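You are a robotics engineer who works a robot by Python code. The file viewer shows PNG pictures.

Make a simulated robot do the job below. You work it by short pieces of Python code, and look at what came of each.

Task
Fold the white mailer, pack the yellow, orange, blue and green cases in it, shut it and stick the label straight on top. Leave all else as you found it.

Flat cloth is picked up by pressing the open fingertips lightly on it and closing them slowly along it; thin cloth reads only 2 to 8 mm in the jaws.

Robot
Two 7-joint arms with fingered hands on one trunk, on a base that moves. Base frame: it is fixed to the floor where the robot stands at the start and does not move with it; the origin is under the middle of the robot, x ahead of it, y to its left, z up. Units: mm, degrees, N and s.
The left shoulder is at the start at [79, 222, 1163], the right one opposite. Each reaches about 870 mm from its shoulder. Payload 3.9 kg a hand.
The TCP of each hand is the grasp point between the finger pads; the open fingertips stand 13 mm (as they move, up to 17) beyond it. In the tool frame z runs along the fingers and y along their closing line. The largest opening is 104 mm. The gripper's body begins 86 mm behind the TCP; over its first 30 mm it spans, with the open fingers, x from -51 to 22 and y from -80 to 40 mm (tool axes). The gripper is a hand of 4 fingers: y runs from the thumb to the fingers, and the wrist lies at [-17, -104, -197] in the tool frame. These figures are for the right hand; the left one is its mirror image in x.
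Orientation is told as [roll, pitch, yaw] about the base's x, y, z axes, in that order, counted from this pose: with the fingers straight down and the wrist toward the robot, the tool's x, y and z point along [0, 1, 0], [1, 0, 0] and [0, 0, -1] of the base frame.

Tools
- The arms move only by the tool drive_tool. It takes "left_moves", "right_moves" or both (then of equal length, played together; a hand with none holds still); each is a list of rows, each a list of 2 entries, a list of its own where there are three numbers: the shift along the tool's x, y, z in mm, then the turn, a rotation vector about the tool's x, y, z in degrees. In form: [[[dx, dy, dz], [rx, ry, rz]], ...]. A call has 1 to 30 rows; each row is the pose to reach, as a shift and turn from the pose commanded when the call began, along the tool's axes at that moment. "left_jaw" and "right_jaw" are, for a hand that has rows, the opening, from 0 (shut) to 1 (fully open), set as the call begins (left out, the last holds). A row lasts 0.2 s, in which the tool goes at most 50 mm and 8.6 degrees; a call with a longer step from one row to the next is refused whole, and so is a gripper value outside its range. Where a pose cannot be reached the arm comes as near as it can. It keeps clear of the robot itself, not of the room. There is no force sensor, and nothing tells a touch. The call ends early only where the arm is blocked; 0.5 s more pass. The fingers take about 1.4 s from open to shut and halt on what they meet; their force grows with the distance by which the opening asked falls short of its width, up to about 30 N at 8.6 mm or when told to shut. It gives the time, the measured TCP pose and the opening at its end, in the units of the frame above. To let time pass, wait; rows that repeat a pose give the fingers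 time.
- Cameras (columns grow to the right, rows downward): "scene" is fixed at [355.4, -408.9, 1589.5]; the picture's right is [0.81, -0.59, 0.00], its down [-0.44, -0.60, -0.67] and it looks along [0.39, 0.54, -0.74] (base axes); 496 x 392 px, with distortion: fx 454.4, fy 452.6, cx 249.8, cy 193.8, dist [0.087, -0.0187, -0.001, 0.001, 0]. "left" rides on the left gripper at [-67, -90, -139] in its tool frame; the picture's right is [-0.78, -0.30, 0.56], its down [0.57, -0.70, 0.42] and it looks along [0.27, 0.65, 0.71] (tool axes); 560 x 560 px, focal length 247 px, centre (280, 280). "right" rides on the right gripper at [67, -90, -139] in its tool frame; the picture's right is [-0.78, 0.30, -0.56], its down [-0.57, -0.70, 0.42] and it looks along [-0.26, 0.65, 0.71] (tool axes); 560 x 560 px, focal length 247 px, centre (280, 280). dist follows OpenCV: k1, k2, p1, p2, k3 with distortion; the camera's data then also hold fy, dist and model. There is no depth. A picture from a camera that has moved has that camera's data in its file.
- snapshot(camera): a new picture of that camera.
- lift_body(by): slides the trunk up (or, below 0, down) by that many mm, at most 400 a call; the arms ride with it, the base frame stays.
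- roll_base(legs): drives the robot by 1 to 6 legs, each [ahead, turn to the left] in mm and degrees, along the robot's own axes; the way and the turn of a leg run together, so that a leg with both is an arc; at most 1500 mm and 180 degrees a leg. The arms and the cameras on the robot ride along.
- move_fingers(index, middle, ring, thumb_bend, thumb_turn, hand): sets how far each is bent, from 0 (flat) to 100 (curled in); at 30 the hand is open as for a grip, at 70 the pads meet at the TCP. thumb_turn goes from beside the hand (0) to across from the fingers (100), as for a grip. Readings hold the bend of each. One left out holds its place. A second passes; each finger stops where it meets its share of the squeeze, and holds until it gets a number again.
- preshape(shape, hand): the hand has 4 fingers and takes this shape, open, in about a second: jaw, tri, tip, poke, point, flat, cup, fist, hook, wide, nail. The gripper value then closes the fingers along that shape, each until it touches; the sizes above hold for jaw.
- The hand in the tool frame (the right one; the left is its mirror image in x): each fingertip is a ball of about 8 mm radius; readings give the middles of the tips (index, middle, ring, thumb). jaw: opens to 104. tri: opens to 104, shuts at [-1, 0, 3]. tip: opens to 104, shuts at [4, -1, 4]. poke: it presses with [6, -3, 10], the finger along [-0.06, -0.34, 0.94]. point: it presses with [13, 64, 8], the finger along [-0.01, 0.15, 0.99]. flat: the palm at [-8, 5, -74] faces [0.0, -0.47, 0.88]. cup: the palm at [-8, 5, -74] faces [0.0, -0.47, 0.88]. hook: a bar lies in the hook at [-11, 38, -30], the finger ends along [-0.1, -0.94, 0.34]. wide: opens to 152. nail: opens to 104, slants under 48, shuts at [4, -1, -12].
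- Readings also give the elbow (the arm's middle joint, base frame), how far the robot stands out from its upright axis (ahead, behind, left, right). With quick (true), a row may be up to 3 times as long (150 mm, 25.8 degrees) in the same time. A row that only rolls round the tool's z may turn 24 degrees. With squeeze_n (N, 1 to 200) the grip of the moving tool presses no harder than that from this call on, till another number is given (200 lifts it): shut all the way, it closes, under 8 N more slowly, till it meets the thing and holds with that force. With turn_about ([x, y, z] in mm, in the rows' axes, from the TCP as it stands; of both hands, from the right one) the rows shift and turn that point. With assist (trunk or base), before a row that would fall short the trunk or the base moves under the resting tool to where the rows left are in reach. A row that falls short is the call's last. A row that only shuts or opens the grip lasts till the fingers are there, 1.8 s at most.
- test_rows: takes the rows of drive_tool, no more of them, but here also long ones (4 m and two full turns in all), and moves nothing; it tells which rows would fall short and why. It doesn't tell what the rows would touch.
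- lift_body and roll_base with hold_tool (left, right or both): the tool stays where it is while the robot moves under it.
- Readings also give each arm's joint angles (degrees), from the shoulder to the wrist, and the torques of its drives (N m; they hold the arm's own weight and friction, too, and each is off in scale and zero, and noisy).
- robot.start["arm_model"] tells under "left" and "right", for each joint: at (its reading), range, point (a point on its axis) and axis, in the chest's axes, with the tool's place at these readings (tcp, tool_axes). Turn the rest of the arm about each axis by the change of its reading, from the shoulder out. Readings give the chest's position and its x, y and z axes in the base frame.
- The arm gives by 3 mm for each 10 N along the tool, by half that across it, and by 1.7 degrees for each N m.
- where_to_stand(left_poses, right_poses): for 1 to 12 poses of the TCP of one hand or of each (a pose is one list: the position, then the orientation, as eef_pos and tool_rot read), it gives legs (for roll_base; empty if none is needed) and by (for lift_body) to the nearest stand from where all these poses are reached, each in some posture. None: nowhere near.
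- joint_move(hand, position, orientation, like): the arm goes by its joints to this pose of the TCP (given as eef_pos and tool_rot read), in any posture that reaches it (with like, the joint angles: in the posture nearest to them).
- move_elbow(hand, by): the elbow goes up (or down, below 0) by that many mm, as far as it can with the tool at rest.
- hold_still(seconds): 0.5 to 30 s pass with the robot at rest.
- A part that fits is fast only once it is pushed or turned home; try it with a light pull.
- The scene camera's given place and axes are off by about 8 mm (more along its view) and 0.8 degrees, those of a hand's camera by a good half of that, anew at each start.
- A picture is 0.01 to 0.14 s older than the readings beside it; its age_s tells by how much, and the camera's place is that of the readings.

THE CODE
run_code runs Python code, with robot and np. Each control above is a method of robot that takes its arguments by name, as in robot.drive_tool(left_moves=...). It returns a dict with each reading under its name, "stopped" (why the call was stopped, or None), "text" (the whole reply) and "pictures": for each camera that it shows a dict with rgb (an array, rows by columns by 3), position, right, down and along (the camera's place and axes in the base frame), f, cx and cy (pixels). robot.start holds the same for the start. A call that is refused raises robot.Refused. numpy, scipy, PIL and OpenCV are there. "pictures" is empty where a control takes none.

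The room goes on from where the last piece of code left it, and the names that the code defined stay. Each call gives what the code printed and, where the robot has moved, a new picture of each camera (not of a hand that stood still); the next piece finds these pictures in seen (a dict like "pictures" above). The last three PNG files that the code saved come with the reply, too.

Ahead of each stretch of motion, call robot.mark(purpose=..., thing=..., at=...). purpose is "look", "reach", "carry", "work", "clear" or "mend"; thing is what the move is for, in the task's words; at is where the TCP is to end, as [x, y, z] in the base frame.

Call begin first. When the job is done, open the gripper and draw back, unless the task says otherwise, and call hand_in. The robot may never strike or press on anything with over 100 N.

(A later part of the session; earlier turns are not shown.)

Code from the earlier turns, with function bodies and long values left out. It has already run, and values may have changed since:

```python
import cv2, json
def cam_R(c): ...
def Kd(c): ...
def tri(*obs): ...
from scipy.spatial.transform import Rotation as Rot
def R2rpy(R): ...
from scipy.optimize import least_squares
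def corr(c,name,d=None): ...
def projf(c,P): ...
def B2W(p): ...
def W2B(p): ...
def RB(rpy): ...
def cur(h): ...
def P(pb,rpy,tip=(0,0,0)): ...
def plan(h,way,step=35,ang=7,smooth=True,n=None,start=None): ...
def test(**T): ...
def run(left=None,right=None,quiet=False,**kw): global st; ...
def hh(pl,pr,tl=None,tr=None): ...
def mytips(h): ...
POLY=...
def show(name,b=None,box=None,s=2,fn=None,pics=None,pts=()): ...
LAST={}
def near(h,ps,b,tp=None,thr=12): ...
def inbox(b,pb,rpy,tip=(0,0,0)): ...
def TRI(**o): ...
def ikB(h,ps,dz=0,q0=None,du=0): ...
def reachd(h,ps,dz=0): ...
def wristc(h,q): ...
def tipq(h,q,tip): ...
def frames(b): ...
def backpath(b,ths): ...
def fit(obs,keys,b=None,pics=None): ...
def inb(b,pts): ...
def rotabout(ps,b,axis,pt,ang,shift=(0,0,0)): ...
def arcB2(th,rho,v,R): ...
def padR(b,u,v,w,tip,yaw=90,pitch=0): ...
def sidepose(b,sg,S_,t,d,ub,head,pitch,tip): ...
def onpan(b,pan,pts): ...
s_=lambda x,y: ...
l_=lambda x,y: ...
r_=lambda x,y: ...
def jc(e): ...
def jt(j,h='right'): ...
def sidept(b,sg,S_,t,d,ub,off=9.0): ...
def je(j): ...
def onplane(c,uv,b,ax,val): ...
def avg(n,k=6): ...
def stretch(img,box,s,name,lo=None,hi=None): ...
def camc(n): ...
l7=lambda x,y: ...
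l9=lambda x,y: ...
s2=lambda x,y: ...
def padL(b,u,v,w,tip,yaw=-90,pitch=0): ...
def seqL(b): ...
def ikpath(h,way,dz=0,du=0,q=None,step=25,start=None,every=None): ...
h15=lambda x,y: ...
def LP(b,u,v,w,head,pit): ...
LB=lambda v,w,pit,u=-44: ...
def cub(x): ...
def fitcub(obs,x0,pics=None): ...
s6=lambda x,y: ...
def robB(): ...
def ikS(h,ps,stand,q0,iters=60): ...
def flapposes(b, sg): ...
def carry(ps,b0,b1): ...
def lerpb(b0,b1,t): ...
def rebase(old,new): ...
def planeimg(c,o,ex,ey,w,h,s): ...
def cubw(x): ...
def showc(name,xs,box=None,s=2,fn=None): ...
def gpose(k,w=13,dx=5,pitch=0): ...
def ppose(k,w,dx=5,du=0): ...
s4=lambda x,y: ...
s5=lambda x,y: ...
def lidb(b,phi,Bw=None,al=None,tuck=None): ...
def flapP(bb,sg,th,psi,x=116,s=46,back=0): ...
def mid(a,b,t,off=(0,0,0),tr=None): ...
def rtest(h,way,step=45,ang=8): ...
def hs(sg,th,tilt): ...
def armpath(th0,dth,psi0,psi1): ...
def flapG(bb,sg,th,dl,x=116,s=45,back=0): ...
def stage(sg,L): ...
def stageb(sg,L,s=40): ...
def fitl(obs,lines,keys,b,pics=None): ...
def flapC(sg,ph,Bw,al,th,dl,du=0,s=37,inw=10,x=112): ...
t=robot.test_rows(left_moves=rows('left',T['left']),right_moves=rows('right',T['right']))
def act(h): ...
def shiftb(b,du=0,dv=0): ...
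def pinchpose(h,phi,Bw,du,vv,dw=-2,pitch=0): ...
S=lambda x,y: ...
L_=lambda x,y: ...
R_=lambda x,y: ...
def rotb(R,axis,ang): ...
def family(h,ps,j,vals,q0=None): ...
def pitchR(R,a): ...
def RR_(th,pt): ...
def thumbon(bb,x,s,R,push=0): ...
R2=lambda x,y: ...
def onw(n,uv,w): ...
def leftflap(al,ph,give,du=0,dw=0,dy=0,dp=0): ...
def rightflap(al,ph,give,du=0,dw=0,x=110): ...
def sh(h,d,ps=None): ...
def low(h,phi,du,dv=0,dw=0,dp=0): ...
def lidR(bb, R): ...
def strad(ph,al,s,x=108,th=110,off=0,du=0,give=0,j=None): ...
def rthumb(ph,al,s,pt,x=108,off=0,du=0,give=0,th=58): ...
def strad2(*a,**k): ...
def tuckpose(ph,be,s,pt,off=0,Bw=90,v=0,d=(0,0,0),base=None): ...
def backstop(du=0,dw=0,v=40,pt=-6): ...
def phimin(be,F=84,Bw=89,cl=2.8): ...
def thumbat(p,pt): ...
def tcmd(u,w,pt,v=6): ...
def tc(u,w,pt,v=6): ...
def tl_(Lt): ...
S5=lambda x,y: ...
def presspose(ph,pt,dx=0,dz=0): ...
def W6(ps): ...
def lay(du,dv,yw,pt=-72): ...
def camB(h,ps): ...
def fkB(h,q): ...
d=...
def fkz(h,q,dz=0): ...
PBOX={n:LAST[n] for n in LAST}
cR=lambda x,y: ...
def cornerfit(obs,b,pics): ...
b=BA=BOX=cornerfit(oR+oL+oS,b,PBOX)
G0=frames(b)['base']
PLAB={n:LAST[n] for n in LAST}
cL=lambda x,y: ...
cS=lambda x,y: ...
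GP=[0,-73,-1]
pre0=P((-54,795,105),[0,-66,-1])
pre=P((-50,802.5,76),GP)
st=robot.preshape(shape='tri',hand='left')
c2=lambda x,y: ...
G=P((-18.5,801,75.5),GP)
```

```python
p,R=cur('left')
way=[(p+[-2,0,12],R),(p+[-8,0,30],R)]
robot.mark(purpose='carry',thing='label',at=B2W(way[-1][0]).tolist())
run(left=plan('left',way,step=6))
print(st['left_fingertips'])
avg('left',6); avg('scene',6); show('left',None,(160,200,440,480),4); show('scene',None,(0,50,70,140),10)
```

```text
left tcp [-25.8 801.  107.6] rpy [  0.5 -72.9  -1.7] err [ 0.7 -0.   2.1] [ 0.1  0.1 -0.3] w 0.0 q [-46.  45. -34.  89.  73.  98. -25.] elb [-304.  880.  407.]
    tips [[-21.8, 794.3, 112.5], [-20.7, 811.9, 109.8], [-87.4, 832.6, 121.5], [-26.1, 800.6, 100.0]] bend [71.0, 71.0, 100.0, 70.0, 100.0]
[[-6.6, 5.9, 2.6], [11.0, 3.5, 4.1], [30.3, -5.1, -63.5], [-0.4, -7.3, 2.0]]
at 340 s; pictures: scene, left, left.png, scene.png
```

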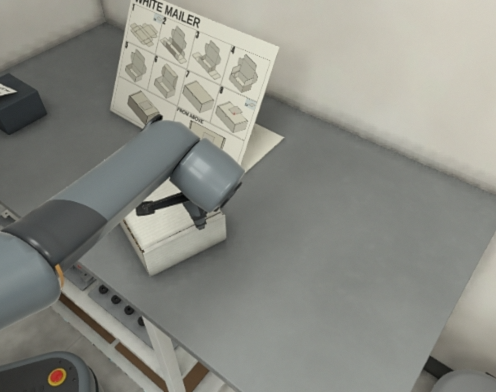

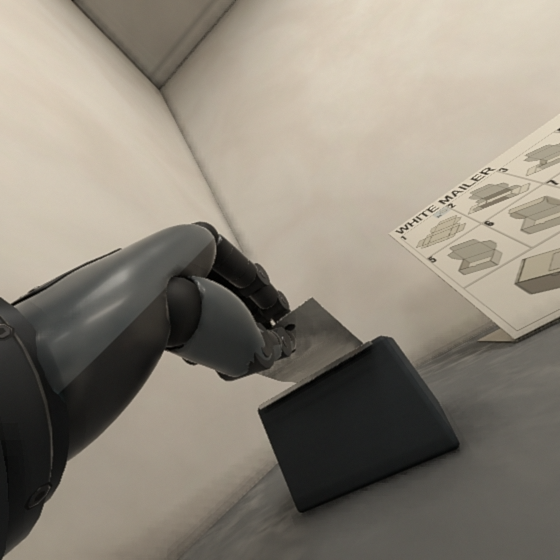

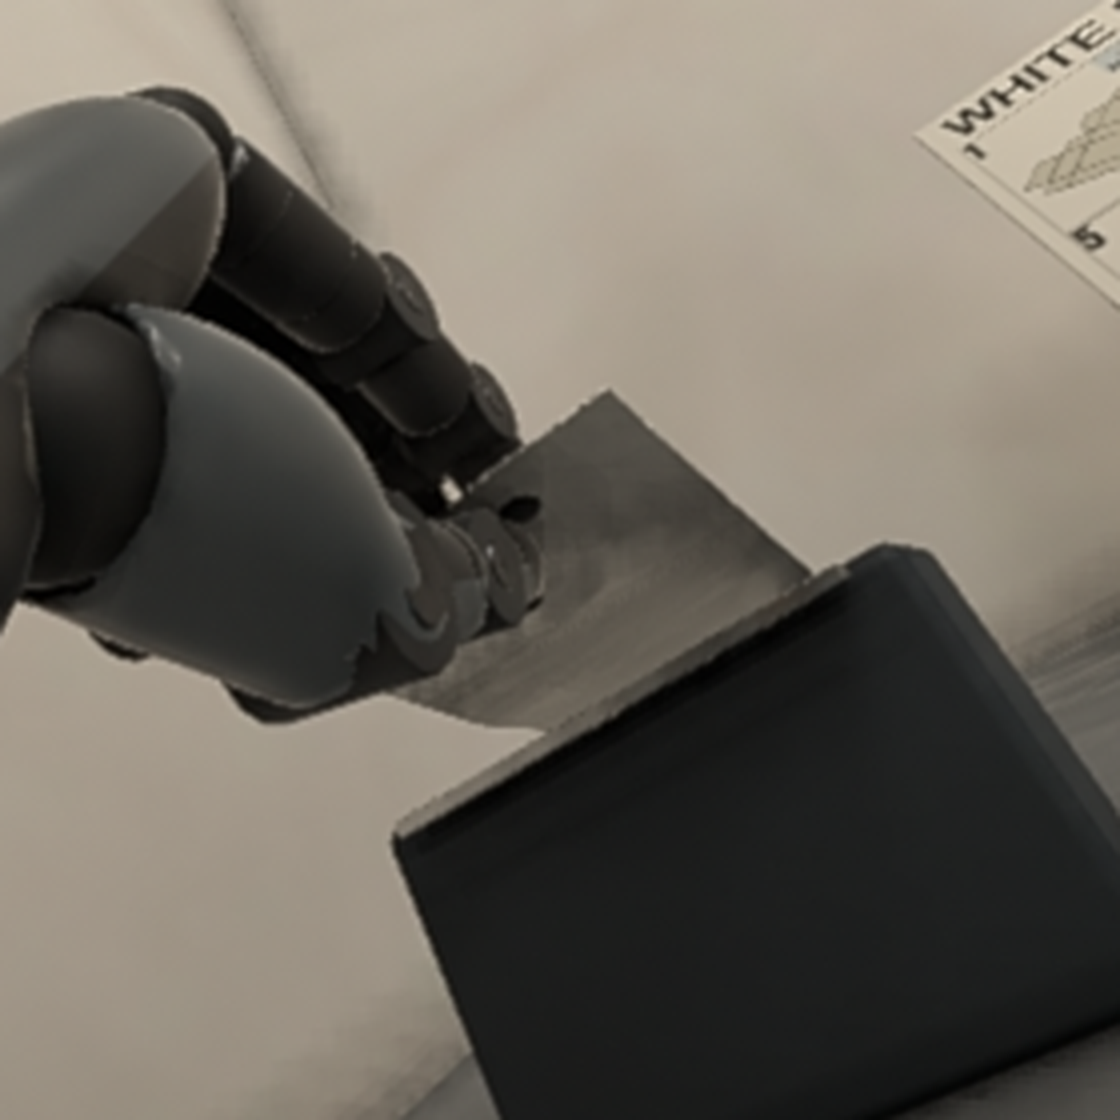

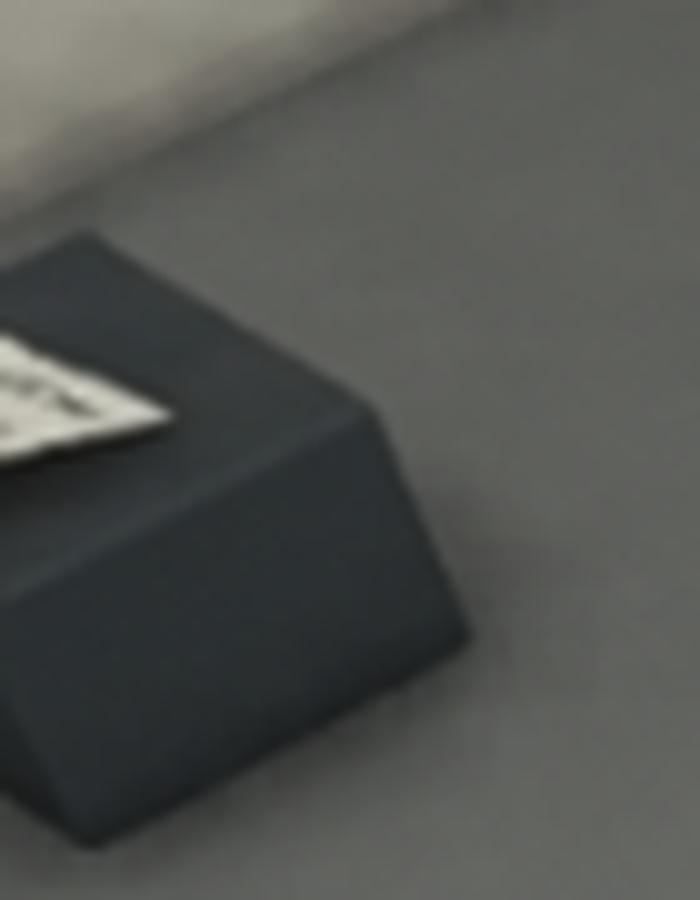

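```python
p,R=cur('left')
way=[(p+[-3,0,25],R),P((-25,760,160),[0,-73,-3]),P((-10,640,170),[0,-73,-8])]
print(ikpath('left',way+[inbox(b,(-44,-17,150),[0,-73,0])]))
robot.mark(purpose='carry',thing='label',at=B2W(inbox(b,(-44,-17,103),GP)[0]).tolist())
T=plan('left',way[:1],step=10)+plan('left',way[1:],step=22,start=way[0])
run(left=T)
print(st['left_fingertips'])
for n in ('scene','right','left'): avg(n,6)
show('left',None,(160,200,440,480),4); show('scene',None,(0,40,160,200),6); show('right',None,(80,0,300,160),5)
```

```text
[([-52, 43, -27, 95, 69, 94, -25], 0, [-331, 887, 424]), ([-54, 47, -29, 106, 69, 93, -32], 0, [-323, 898, 443]), ([-44, 47, -37, 114, 68, 89, -47], 0, [-294, 885, 411]), ([-9, 9, -49, 89, 63, 71, -67], 0, [-266, 668, 271])]
left tcp [ -9.7 638.9 169.5] rpy [  0.4 -73.   -8.2] err [ 0.3 -1.1 -0.5] [ 0.1 -0.   0.1] w 0.0 q [-45.  46. -36. 114.  67.  88. -46.] elb [-299.  881.  406.]
    tips [[-6.4, 631.8, 174.4], [-3.3, 649.1, 171.7], [-67.2, 677.4, 183.2], [-10.0, 638.6, 161.9]] bend [71.0, 71.0, 100.0, 70.0, 100.0]
[[-6.6, 5.9, 2.6], [11.0, 3.5, 4.1], [30.3, -5.1, -63.5], [-0.4, -7.3, 2.0]]
at 343 s; pictures: scene, left, left.png, scene.png, right.png
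```

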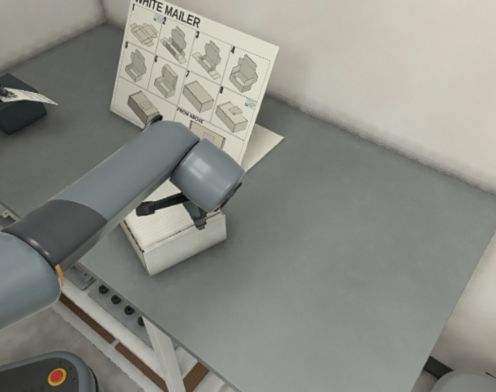

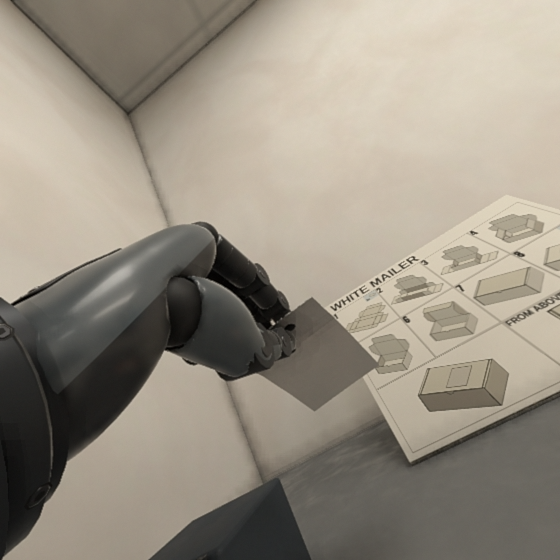

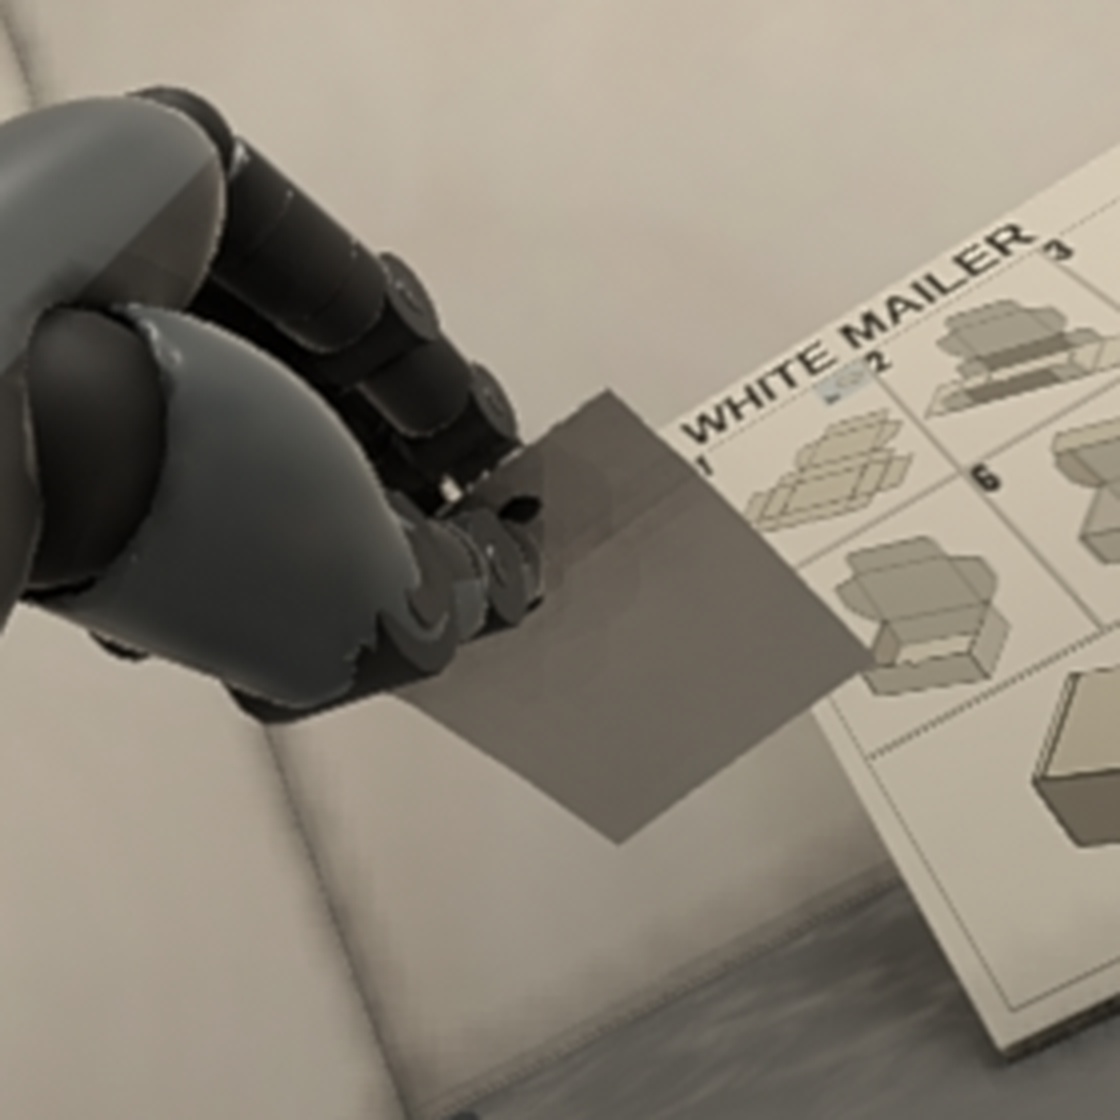

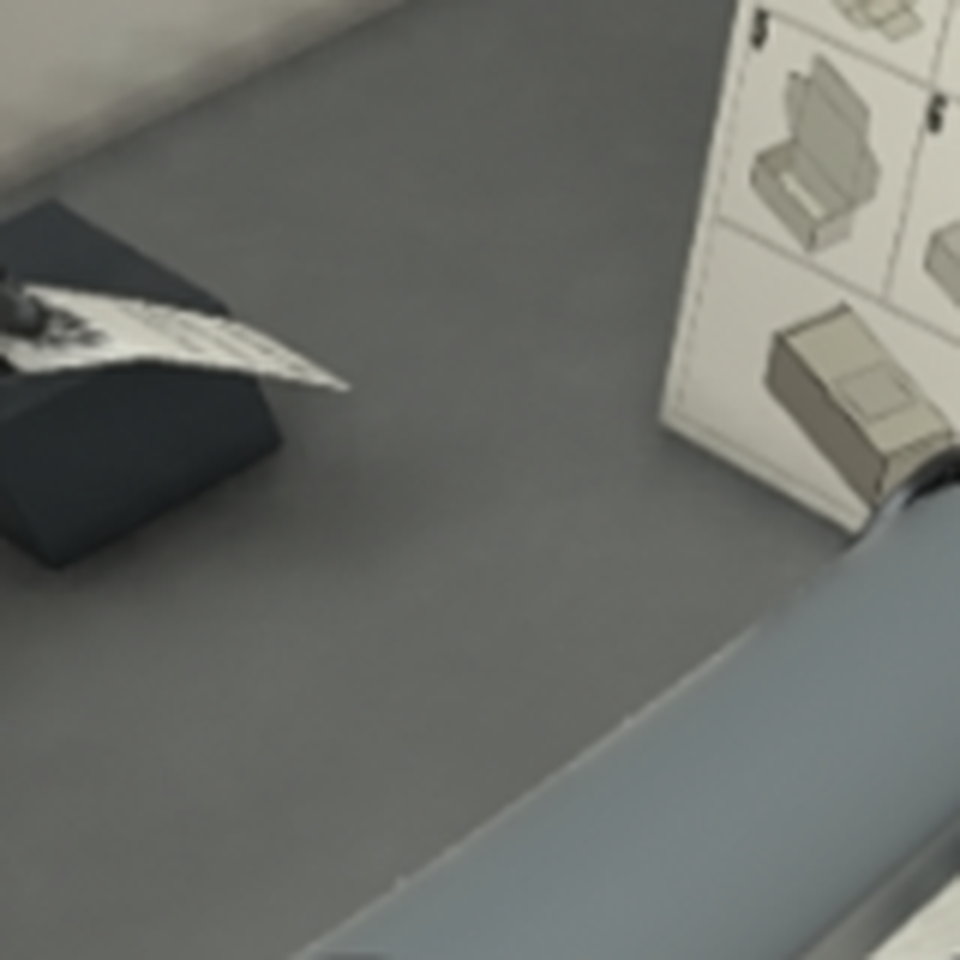

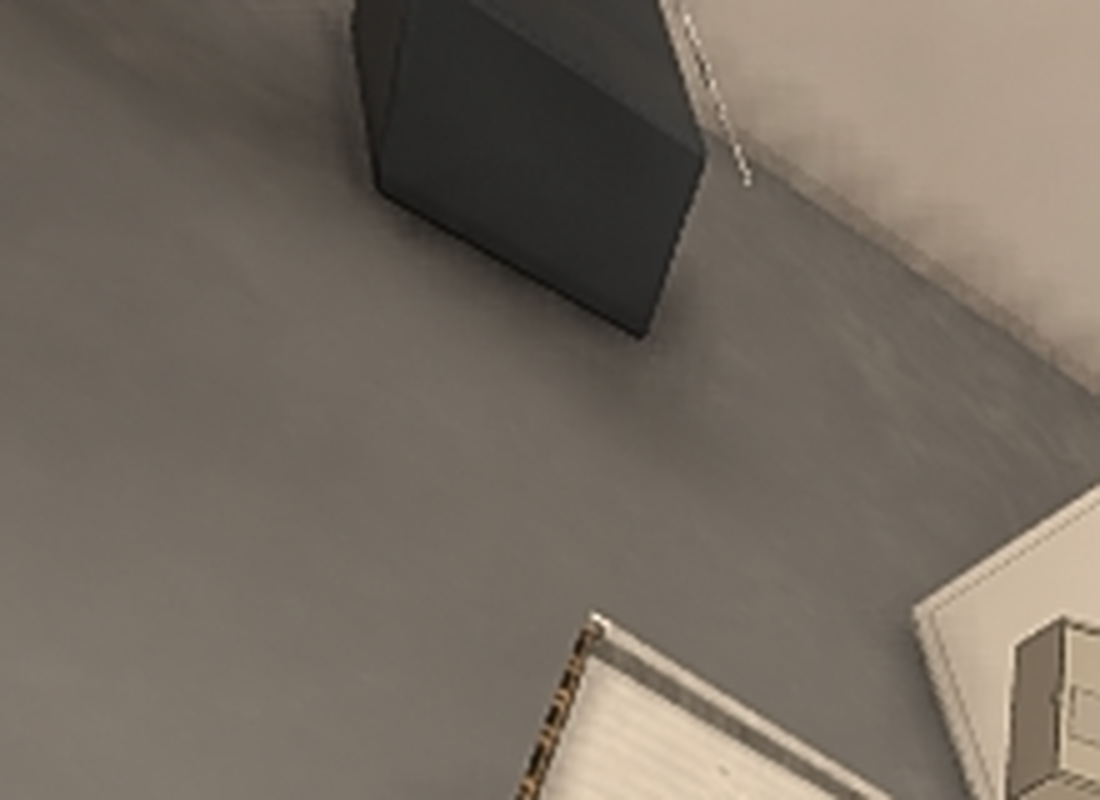

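```python
cS=lambda x,y:(x/6-.42,40+y/6-.42); cR=lambda x,y:(80+x/5-.4,y/5-.4)
pa,Ra=act('left')
for nm,o in dict(NR=dict(left=c2(608,388),scene=cS(18,373)),FR=dict(left=c2(876,661),scene=cS(352,388)),FR2=dict(left=c2(876,661),right=cR(749,185)),FL=dict(left=c2(618,846),scene=cS(232,318)),K1=dict(left=c2(700,477),scene=cS(150,360))).items():
    p,e=TRI(**o); print(nm,p,e,'rel',(p-pa).round(1),'tool',(Ra.T@(p-pa)).round(1))
c=corr(LAST['left'],'left')
def ray(c,uv):
    d=c['along']+c['right']*(uv[0]-c['cx'])/c['f']+c['down']*(uv[1]-c['cy'])/c['f']; o=W2B(c['position']); return o,W2B(c['position']+d/np.linalg.norm(d))-o
FR,_=TRI(left=c2(876,661),scene=cS(352,388)); o,d=ray(c,c2(618,846))
t=np.linspace(150,330,1801); Q=o+t[:,None]*d; D=np.linalg.norm(Q-FR,axis=1); 
for i in np.where(np.diff(np.sign(D-76.3)))[0]: print('FL cand',Q[i].round(1),(Ra.T@(Q[i]-pa)).round(1))
```

```text
NR [-26.7 604.6 173.4] [1.1, 1.1] rel [-17.  -34.3   3.9] tool [-36.3   0.2 -12.8]
FR [ 72.2 591.6 116.9] [0.3, 0.3] rel [ 81.9 -47.3 -52.6] tool [-35.8 -24.6  99.1]
FR2 [ 71.2 591.6 117.3] [0.7, 0.7] rel [ 80.9 -47.3 -52.2] tool [-35.9 -24.5  98.1]
FL [ 75.5 666.4 110.8] [2.5, 2.5] rel [ 85.2  27.5 -58.7] tool [ 38.7 -32.6  94.3]
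K1 [ 12.3 600.3 159.9] [0.5, 0.5] rel [ 22.  -38.6  -9.6] tool [-35.3  -1.2  28.7]
Traceback (most recent call last):
  File "code221", line 8, in <module>
    FR,_=TRI(left=c2(876,661),scene=cS(352,388)); o,d=ray(c,c2(618,846))
         ~~~^^^^^^^^^^^^^^^^^^^^^^^^^^^^^^^^^^^^
  File "code33", line 3, in TRI
    p,e=tri(*[(corr(LAST[n],n),uv) for n,uv in o.items()]); return W2B(p).round(1),e
        ~~~^^^^^^^^^^^^^^^^^^^^^^^^^^^^^^^^^^^^^^^^^^^^^^^
  File "code2", line 23, in tri
    v=ray(c,uv);M=np.eye(3)-np.outer(v,v);A+=M;b+=M@c['position']
                  ~~~~~~~~~^~~~~~~~~~~~~~
ValueError: operands could not be broadcast together with shapes (3,3) (6,6)
at 343 s; pictures: none, as the robot has not moved
```

```python
rayB_=ray
def ray(c,uv):
    K,d=Kd(c)
    n=cv2.undistortPoints(np.array(uv,float).reshape(1,1,2),K,d).reshape(2)
    v=cam_R(c).T@np.array([n[0],n[1],1.]); return v/np.linalg.norm(v)
FR,_=TRI(left=c2(876,661),scene=cS(352,388)); o,d=rayB_(corr(LAST['left'],'left'),c2(618,846))
t=np.linspace(150,330,1801); Q=o+t[:,None]*d; D=np.linalg.norm(Q-FR,axis=1); print(D.min())
for tt in range(255,300,5):
    q_=o+tt*d; print(tt,q_.round(1),(Ra.T@(q_-pa)).round(1),np.linalg.norm(q_-FR).round(1))
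```

```text
69.90769473978199
255 [ 67.2 662.5 109.3] [ 33.7 -36.3  87.3] 71.5
260 [ 72.  663.9 109. ] [ 35.7 -35.2  91.8] 72.7
265 [ 76.8 665.2 108.7] [ 37.7 -34.2  96.3] 74.2
270 [ 81.6 666.6 108.4] [ 39.7 -33.1 100.7] 76.0
275 [ 86.4 667.9 108.1] [ 41.7 -32.1 105.2] 78.1
280 [ 91.2 669.3 107.8] [ 43.7 -31.1 109.6] 80.5
285 [ 96.  670.6 107.5] [ 45.7 -30.  114.1] 83.1
290 [100.8 672.  107.2] [ 47.8 -29.  118.6] 85.9
295 [105.6 673.4 106.9] [ 49.8 -27.9 123. ] 88.9
at 343 s; pictures: none, as the robot has not moved
```

```python
def labframe(e):
    ex=np.array(e,float)/np.linalg.norm(e); ez=np.array([0,0,1.]); ez-=ex*(ez@ex); ez/=np.linalg.norm(ez); return np.c_[ex,np.cross(ez,ex),ez]
LF=labframe((0.992,-0.12,-0.015)); LO=np.array([1.5,-1.5,0.])
def LP(u,v,w,pt=-72,yw=0,rl=0): return inbox(b,(u,v,w),RB([rl,pt,yw])@LF.T,LO)
hov=LP(-36,-17,150)
print(R2rpy(hov[1]),ikpath('left',[hov,LP(-45,-17,102),LP(-100,-17,108)]))
for pt in (-72,-66):
  for w in (96,100,104): print(pt,w,near('left',LP(-45,-17,w,pt),b,mytips('left'),thr=15))
way=[P((0,450,172),[0,-73,-15]),hov]
T=plan('left',way,step=28,ang=4)
print(len(T),min(hh(ps,cur('right'),mytips('left'),jt(.12))[0] for ps in T))
test(left=T)
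```

```text
[ 19.5 -70.9 -41.9] [([-8, 13, -49, 92, 65, 66, -73], 0, [-253, 681, 273]), ([-5, 10, -52, 79, 63, 72, -66], 0, [-250, 658, 270]), ([-12, 11, -55, 84, 59, 75, -68], 0, [-279, 682, 273])]
-72 96 {'thumb-F': -6, 'thumb-lid': -1, 'thumb-tuck': -1}
-72 100 {'thumb-F': -3, 'thumb-lid': 3, 'thumb-tuck': 3}
-72 104 {'thumb-F': 1, 'thumb-lid': 7, 'thumb-tuck': 7}
-66 96 {'thumb-F': -3, 'thumb-lid': 3, 'thumb-tuck': 3}
-66 100 {'thumb-F': 1, 'thumb-lid': 7, 'thumb-tuck': 7}
-66 104 {'thumb-F': 5, 'thumb-lid': 11, 'thumb-tuck': 11}
15 87.9
every row is in reach
left fingertips at the last pose, as now bent (base frame): [[533.0, 163.0, 1007.0], [535.0, 181.0, 1007.0], [471.0, 207.0, 1022.0], [529.0, 172.0, 996.0]]
at 343 s; pictures: scene
```

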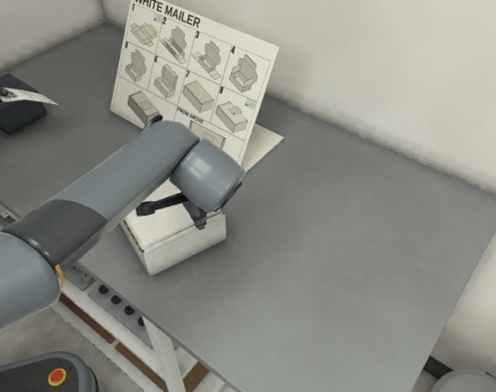

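```python
robot.mark(purpose='carry',thing='label',at=B2W(LP(-45,-17,105)[0]).tolist())
run(left=T)
print(st['left_fingertips'])
for n in ('scene','right','left'): avg(n,8)
TGT=[(G0@np.array([u,v,73.2+u*.0356,1]))[:3] for u,v in [(55,-55),(55,21),(-60,-55),(-60,21)]]
show('left',None,(160,200,480,520),3.5,pts=TGT); show('right',None,(100,100,340,370),4,pts=TGT)
```

```text
left tcp [ -1.4 263.6 151.8] rpy [ 19.5 -71.  -41.5] err [-0.8 -1.2  0.5] [-0.1 -0.1  0.4] w 0.0 q [ -7.  14. -50.  92.  67.  68. -73.] elb [-247.  680.  272.]
    tips [[-0.2, 255.4, 155.9], [7.4, 271.5, 155.0], [-47.3, 314.1, 169.8], [-1.5, 264.1, 144.2]] bend [71.0, 71.0, 100.0, 70.0, 100.0]
[[-6.6, 5.9, 2.6], [11.0, 3.5, 4.1], [30.3, -5.1, -63.5], [-0.4, -7.3, 2.0]]
at 346 s; pictures: scene, left, left.png, right.png
```

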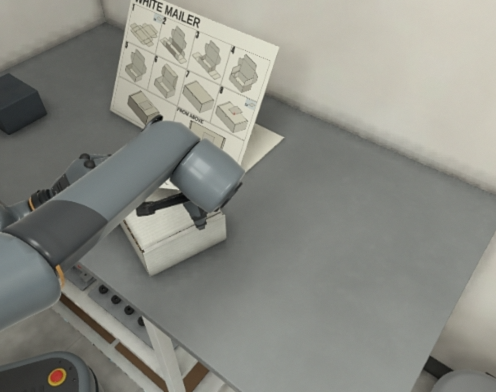

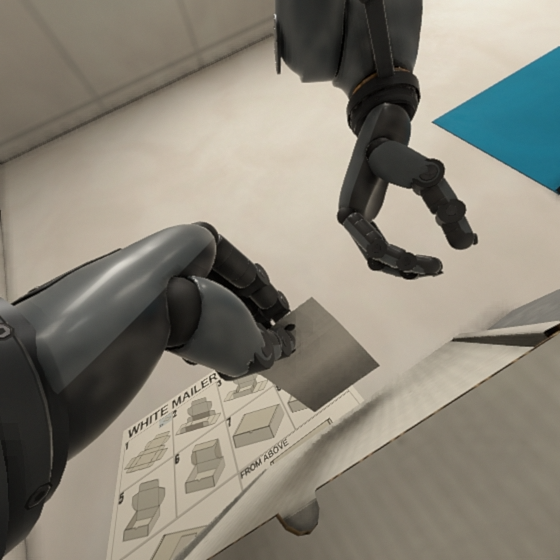

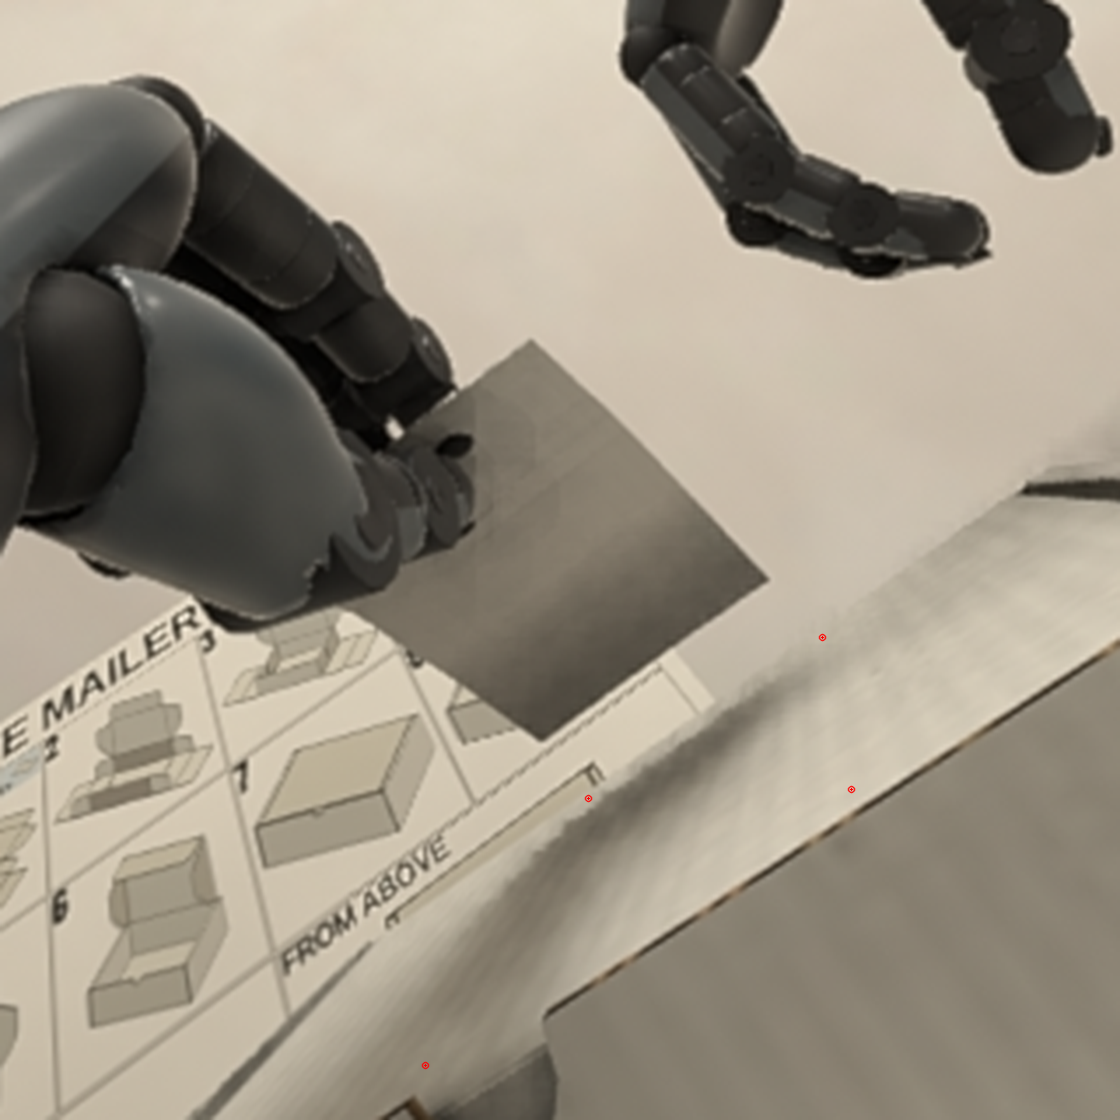

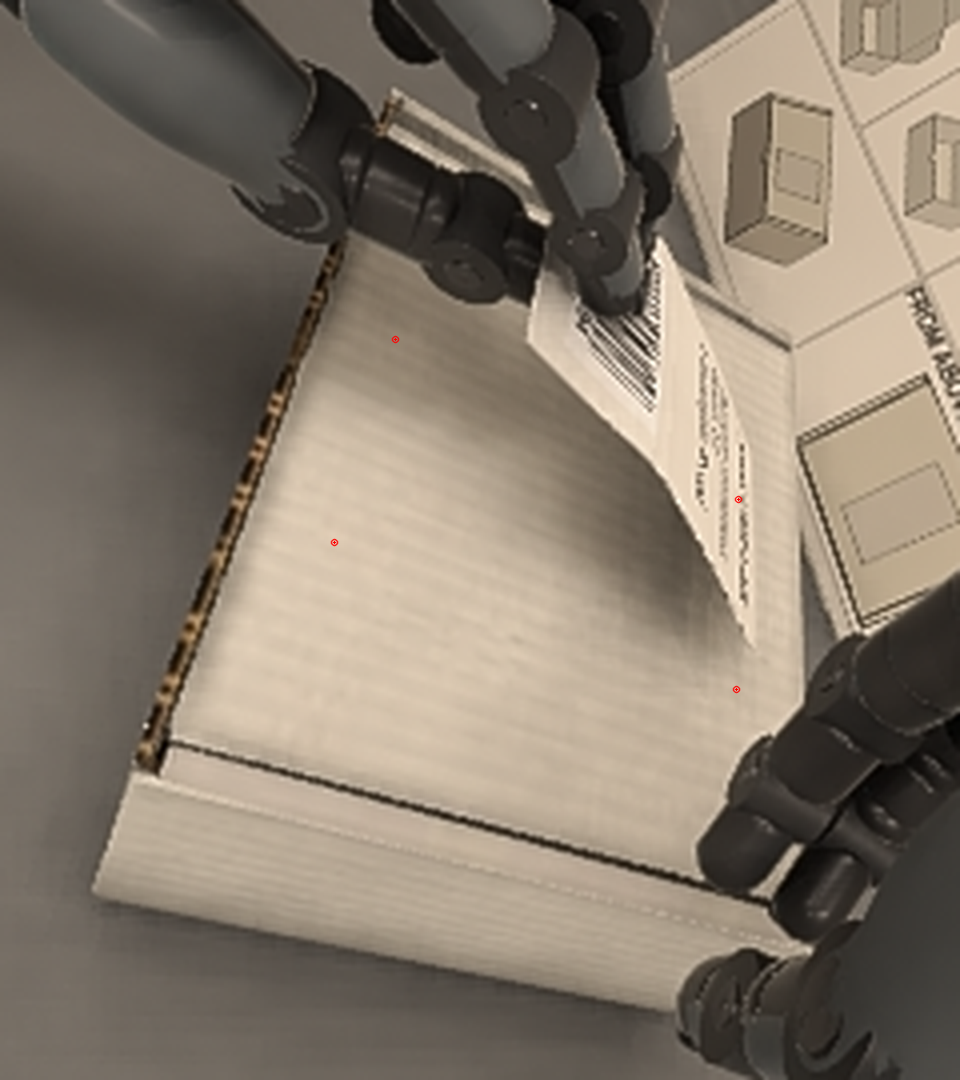

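```python
avg('right',12); avg('left',12)
show('right',None,(215,145,305,275),8); show('left',None,(250,280,400,430),7)
```

```text
at 346 s; pictures: right.png, left.png
```

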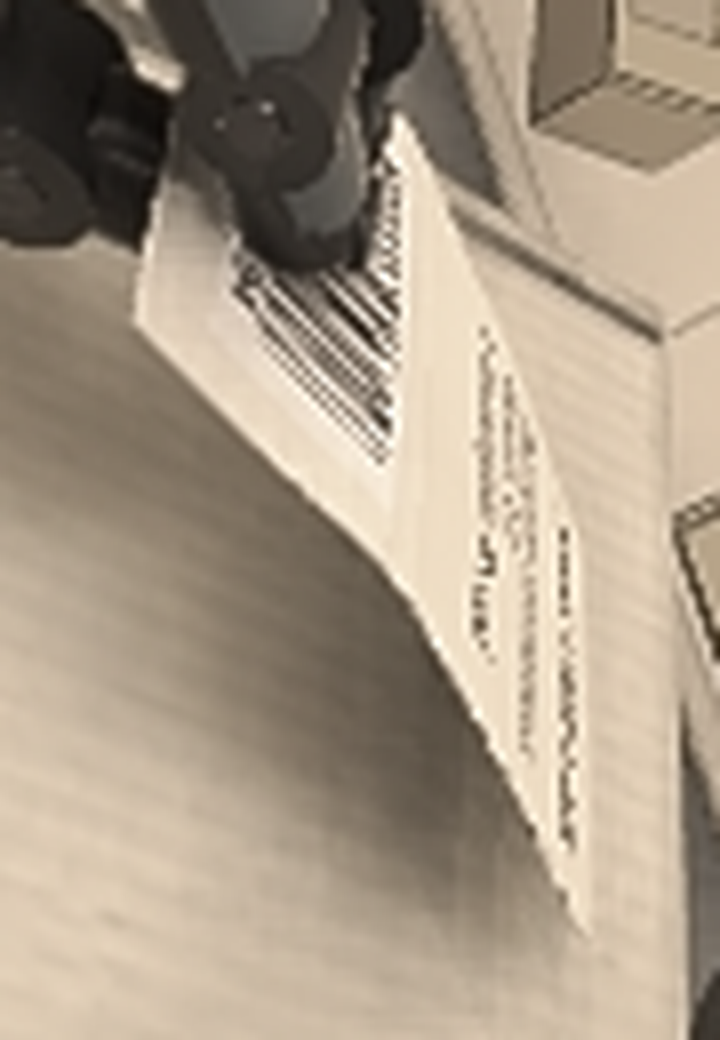

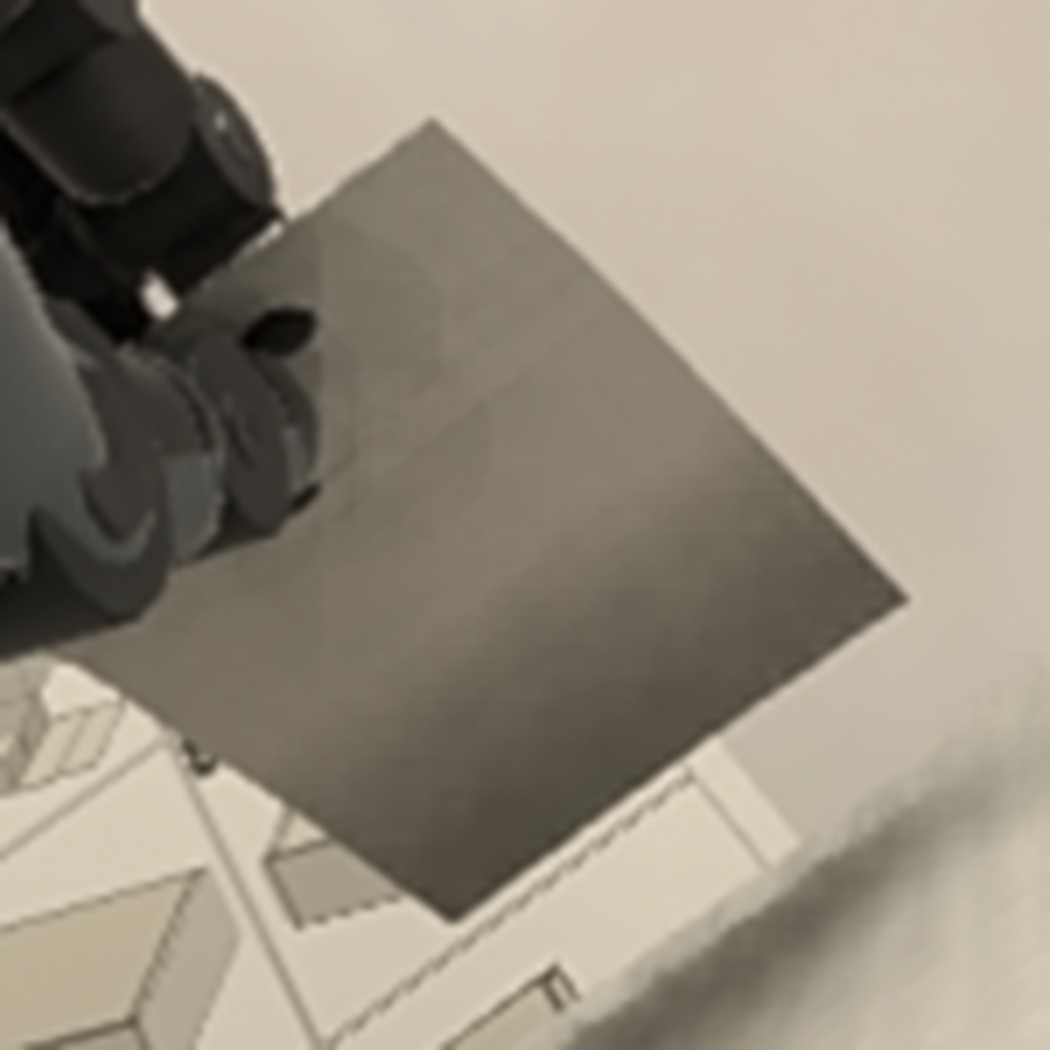

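```python
cR=lambda x,y:(215+x/8-.44,145+y/8-.44); cL=lambda x,y:(250+x/7-.43,280+y/7-.43)
Q={}
for nm,o in dict(NR=dict(left=cL(433,117),right=cR(133,320)),FR=dict(left=cL(912,599),right=cR(590,948)),FL=dict(left=cL(454,925),right=cR(578,520)),K=dict(left=cL(612,292),right=cR(395,575))).items():
    p,e=TRI(**o); Q[nm]=inb(b,p)[0]; print(nm,Q[nm].round(1),e)
d=Q['FL']-Q['FR']; print('far edge',np.linalg.norm(d).round(1),'yaw',np.degrees(np.arctan2(-d[0],d[1])).round(1),'roll',np.degrees(np.arctan2(d[2],d[1])).round(1))
d=Q['FR']-Q['NR']; print('right edge yaw',np.degrees(np.arctan2(d[1],d[0])).round(1),np.linalg.norm(Q['K']-Q['NR']).round(1),np.linalg.norm(Q['K']-Q['FR']).round(1))
print('tcp in box',inb(b,act('left')[0]))
# rectify the card's FROM ABOVE panel again for the label place
show('right',None,(290,180,360,270),10,pics=PBOX)
```

```text
NR [-46.1 -56.3 151.7] [0.3, 0.3]
FR [ 49.7 -54.7  92.4] [0.2, 0.2]
FL [45.1 21.7 94.5] [2.5, 2.5]
K [ -8.1 -54.8 136.1] [0.3, 0.3]
far edge 76.6 yaw 3.4 roll 1.6
right edge yaw 0.9 41.1 72.5
tcp in box [[-35.9 -20.1 151.8]]
at 346 s; pictures: right.png
```

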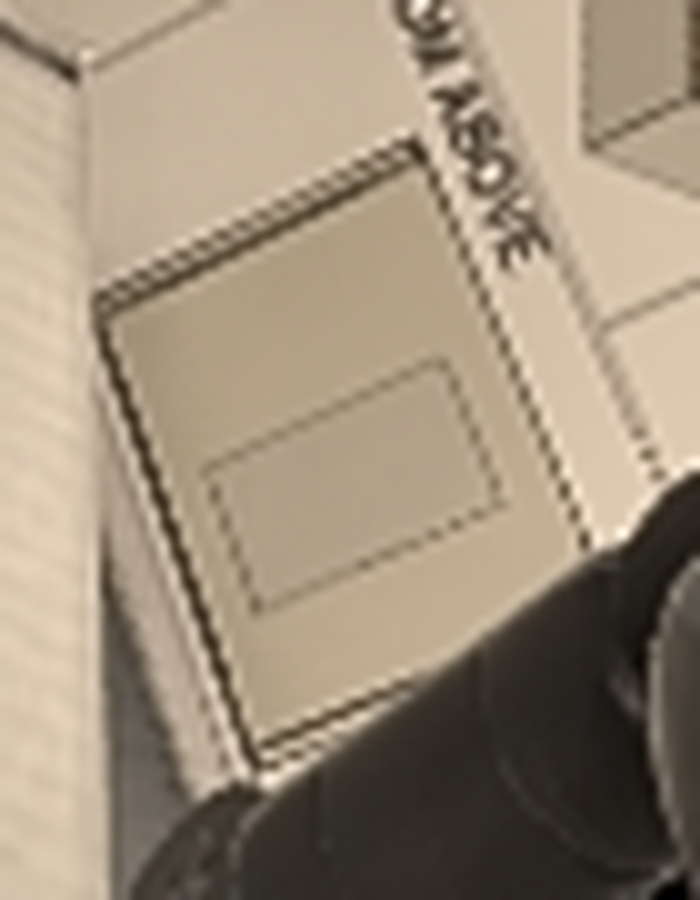

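```python
def labpts(x,W=76.,L1=41.5,L2=72.5):
    o=np.array(x[:3]); Rl=Rot.from_euler('zyx',[0,0,0]).as_matrix()
    Rl=Rot.from_euler('z',x[3],degrees=True).as_matrix()@Rot.from_euler('x',x[4],degrees=True).as_matrix()
    a1,a2=np.radians(x[5:7]); d1=np.array([np.cos(a1),0,-np.sin(a1)]); d2=np.array([np.cos(a2),0,-np.sin(a2)]); y=np.array([0,W/2,0])
    D=dict(NR=-L1*d1-y,NL=-L1*d1+y,KR=-y,KL=y,FR=L2*d2-y,FL=L2*d2+y)
    return {k:o+Rl@v for k,v in D.items()}
def labfit(pts,lines,x0,pics=None):
    pics=pics or LAST; C={n:corr(pics[n],n) for n in {o[0] for o in pts+lines}}
    def f(x):
        D=labpts(x,W=x[7] if len(x)>7 else 76.); pr=lambda n,k:projf(C[n],B2W((G0@np.r_[D[k],1])[:3])[None])[0]
        r=[pr(n,k)-np.array(uv) for n,k,uv in pts]
        for n,a,c,uv in lines:
            p,q=pr(n,a),pr(n,c); d=(q-p)/np.linalg.norm(q-p); e=np.array(uv)-p; r.append([d[0]*e[1]-d[1]*e[0],0])
        return np.concatenate(r)
    s=least_squares(f,x0,loss='soft_l1'); print('x',s.x.round(1),'res',np.linalg.norm(s.fun.reshape(-1,2),axis=1).round(1)); print({k:v.round(1).tolist() for k,v in labpts(s.x).items()}); return s.x
pts=[('left','NR',cL(433,117)),('left','FR',cL(912,599)),('left','FL',cL(454,925)),('right','NR',cR(133,320)),('right','FR',cR(590,948)),('right','KL',cR(400,110))]
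lines=[('left','NR','NL',cL(200,287)),('left','KL','FL',cL(220,770)),('left','NR','KR',cL(530,215)),('left','KR','FR',cL(750,432)),('right','NR','KR',cR(300,485)),('right','KR','FR',cR(480,730)),('right','NR','NL',cR(168,130)),('right','FR','FL',cR(583,650)),('right','KL','FL',cR(490,300))]
xl=labfit(pts,lines,[-8,-17,136,0,0,20,37,76])
```

```text
x [ -8.5 -17.3 136.7   0.8   0.5  22.5  37.4  76.5] res [0.6 0.4 1.1 1.1 0.4 5.8 1.4 0.  0.9 0.1 0.3 0.5 0.5 0.5 0.7]
{'NR': [-46.3, -56.0, 152.2], 'NL': [-47.4, 20.0, 152.9], 'KR': [-8.0, -55.3, 136.3], 'KL': [-9.1, 20.7, 137.0], 'FR': [49.6, -54.1, 92.3], 'FL': [48.5, 21.9, 93.0]}
at 346 s; pictures: none, as the robot has not moved
```

```python
print({k:np.round(v,1).tolist() for k,v in POLY.items() if k in('tuck','dL')})
# label frame relative to the left tool, from the fit
pa,Ra=act('left'); Gi=G0[:3,:3].T
def Rlab(yw,rl,a1): return Rot.from_euler('z',yw,degrees=True).as_matrix()@Rot.from_euler('x',rl,degrees=True).as_matrix()@Rot.from_euler('y',a1,degrees=True).as_matrix()
Rl0=Rlab(xl[3],xl[4],xl[5]); R_lt=Rl0.T@(Gi@Ra); t_lt=Rl0.T@(inb(b,pa)[0]-xl[:3]); print('tcp in tab frame',t_lt.round(1))
def layp(uf,a2,a1,dw=0,v=-17):
    wf=73.2+uf*.0356+dw; hinge=np.array([uf-72.5*np.cos(np.radians(a2)),v,wf+72.5*np.sin(np.radians(a2))]); Rl=Rlab(0,0,a1)
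    return inbox(b,hinge+Rl@t_lt,Rl@R_lt)
ARC=[layp(58,37.4,22.5,1),layp(57,26,27),layp(56,14,34),layp(55.5,6,39),layp(55,0,43)]
for ps in ARC: print(inb(b,ps[0]).round(1),R2rpy(Gi@ps[1]@LF).round(1),near('left',ps,b,mytips('left'),thr=10))
print(ikpath('left',ARC))
tr=mytips('right'); print(tr)
rp=inbox(b,(22,-19,86),[0,0,70]); print(inb(b,tr@rp[1].T+rp[0]).round(1),hh(ARC[-1],rp,mytips('left'),tr),ikpath('right',[rp]))
```

```text
{'tuck': [[315, -110], [315, 110], [368, 110], [380, 105], [385, 93], [385, -93], [380, -105], [368, -110]], 'dL': [[159.0, 114.0], [161.0, 127.0], [178.0, 150.0], [200.0, 167.0], [227.0, 180.0], [286.0, 180.0], [308.5, 114.0]]}
tcp in tab frame [-31.1  -2.3   3.5]
[[-27.  -19.3 135.5]] [ -1.8 -72.1   1.3] {}
[[-34.3 -19.3 124.3]] [ -1.6 -67.6   1. ] {}
[[-38.2 -19.3 113.1]] [ -1.3 -60.6   0.8] {}
[[-38.6 -19.3 105.1]] [ -1.2 -55.6   0.7] {}
[[-37.9 -19.3  99. ]] [ -1.1 -51.6   0.6] {'thumb-F': 10, 'thumb-lid': 10}
[([-5, 13, -50, 87, 67, 68, -70], 0, [-239, 671, 272]), ([-7, 13, -49, 90, 70, 65, -72], 0, [-248, 677, 272]), ([-9, 13, -47, 95, 77, 60, -77], 0, [-257, 686, 274]), ([-11, 13, -45, 98, 83, 56, -82], 0, [-262, 689, 274]), ([-11, 13, -43, 100, 88, 53, -86], 0, [-265, 691, 275])]
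[[  7.2  13.6   4.3]
 [-11.4  14.2   4.2]
 [-30.3  13.9  -0.5]
 [ -0.5 -14.9   3.5]]
[[ 19.9  -3.8  81.7]
 [ 37.6  -9.6  81.8]
 [ 55.2 -16.3  86.5]
 [ 17.4 -33.2  82.5]] (np.float64(31.3), 'idx', 'thumb') [([54, 15, -69, 64, 81, -46, -41], 0, [-332, 115, 401])]
at 346 s; pictures: none, as the robot has not moved
```

```python
ARC[-1]=layp(55,1,42)
robot.mark(purpose='carry',thing='label',at=B2W(ARC[-1][0]).tolist())
run(left=plan('left',ARC,step=6,ang=2.5))
print(inb(b,act('left')[0]))
for n in ('right','left'): avg(n,10)
show('left',None,(160,200,480,520),3.5,pts=TGT); show('right',None,(150,130,320,300),6,pts=TGT)
```

```text
left tcp [ -3.7 264.4 100.4] rpy [  6.9 -52.2 -30.9] err [-0.4 -0.8  0.5] [-0.   0.1  0.1] w 0.0 q [-12.  12. -43.  99.  86.  53. -85.] elb [-272.  689.  275.]
    tips [[-1.5, 255.8, 103.0], [5.9, 271.9, 101.5], [-40.0, 312.3, 137.2], [-6.2, 265.7, 93.4]] bend [71.0, 71.0, 100.0, 70.0, 100.0]
[[-38.3 -20.2 100.4]]
at 349 s; pictures: scene, left, left.png, right.png
```

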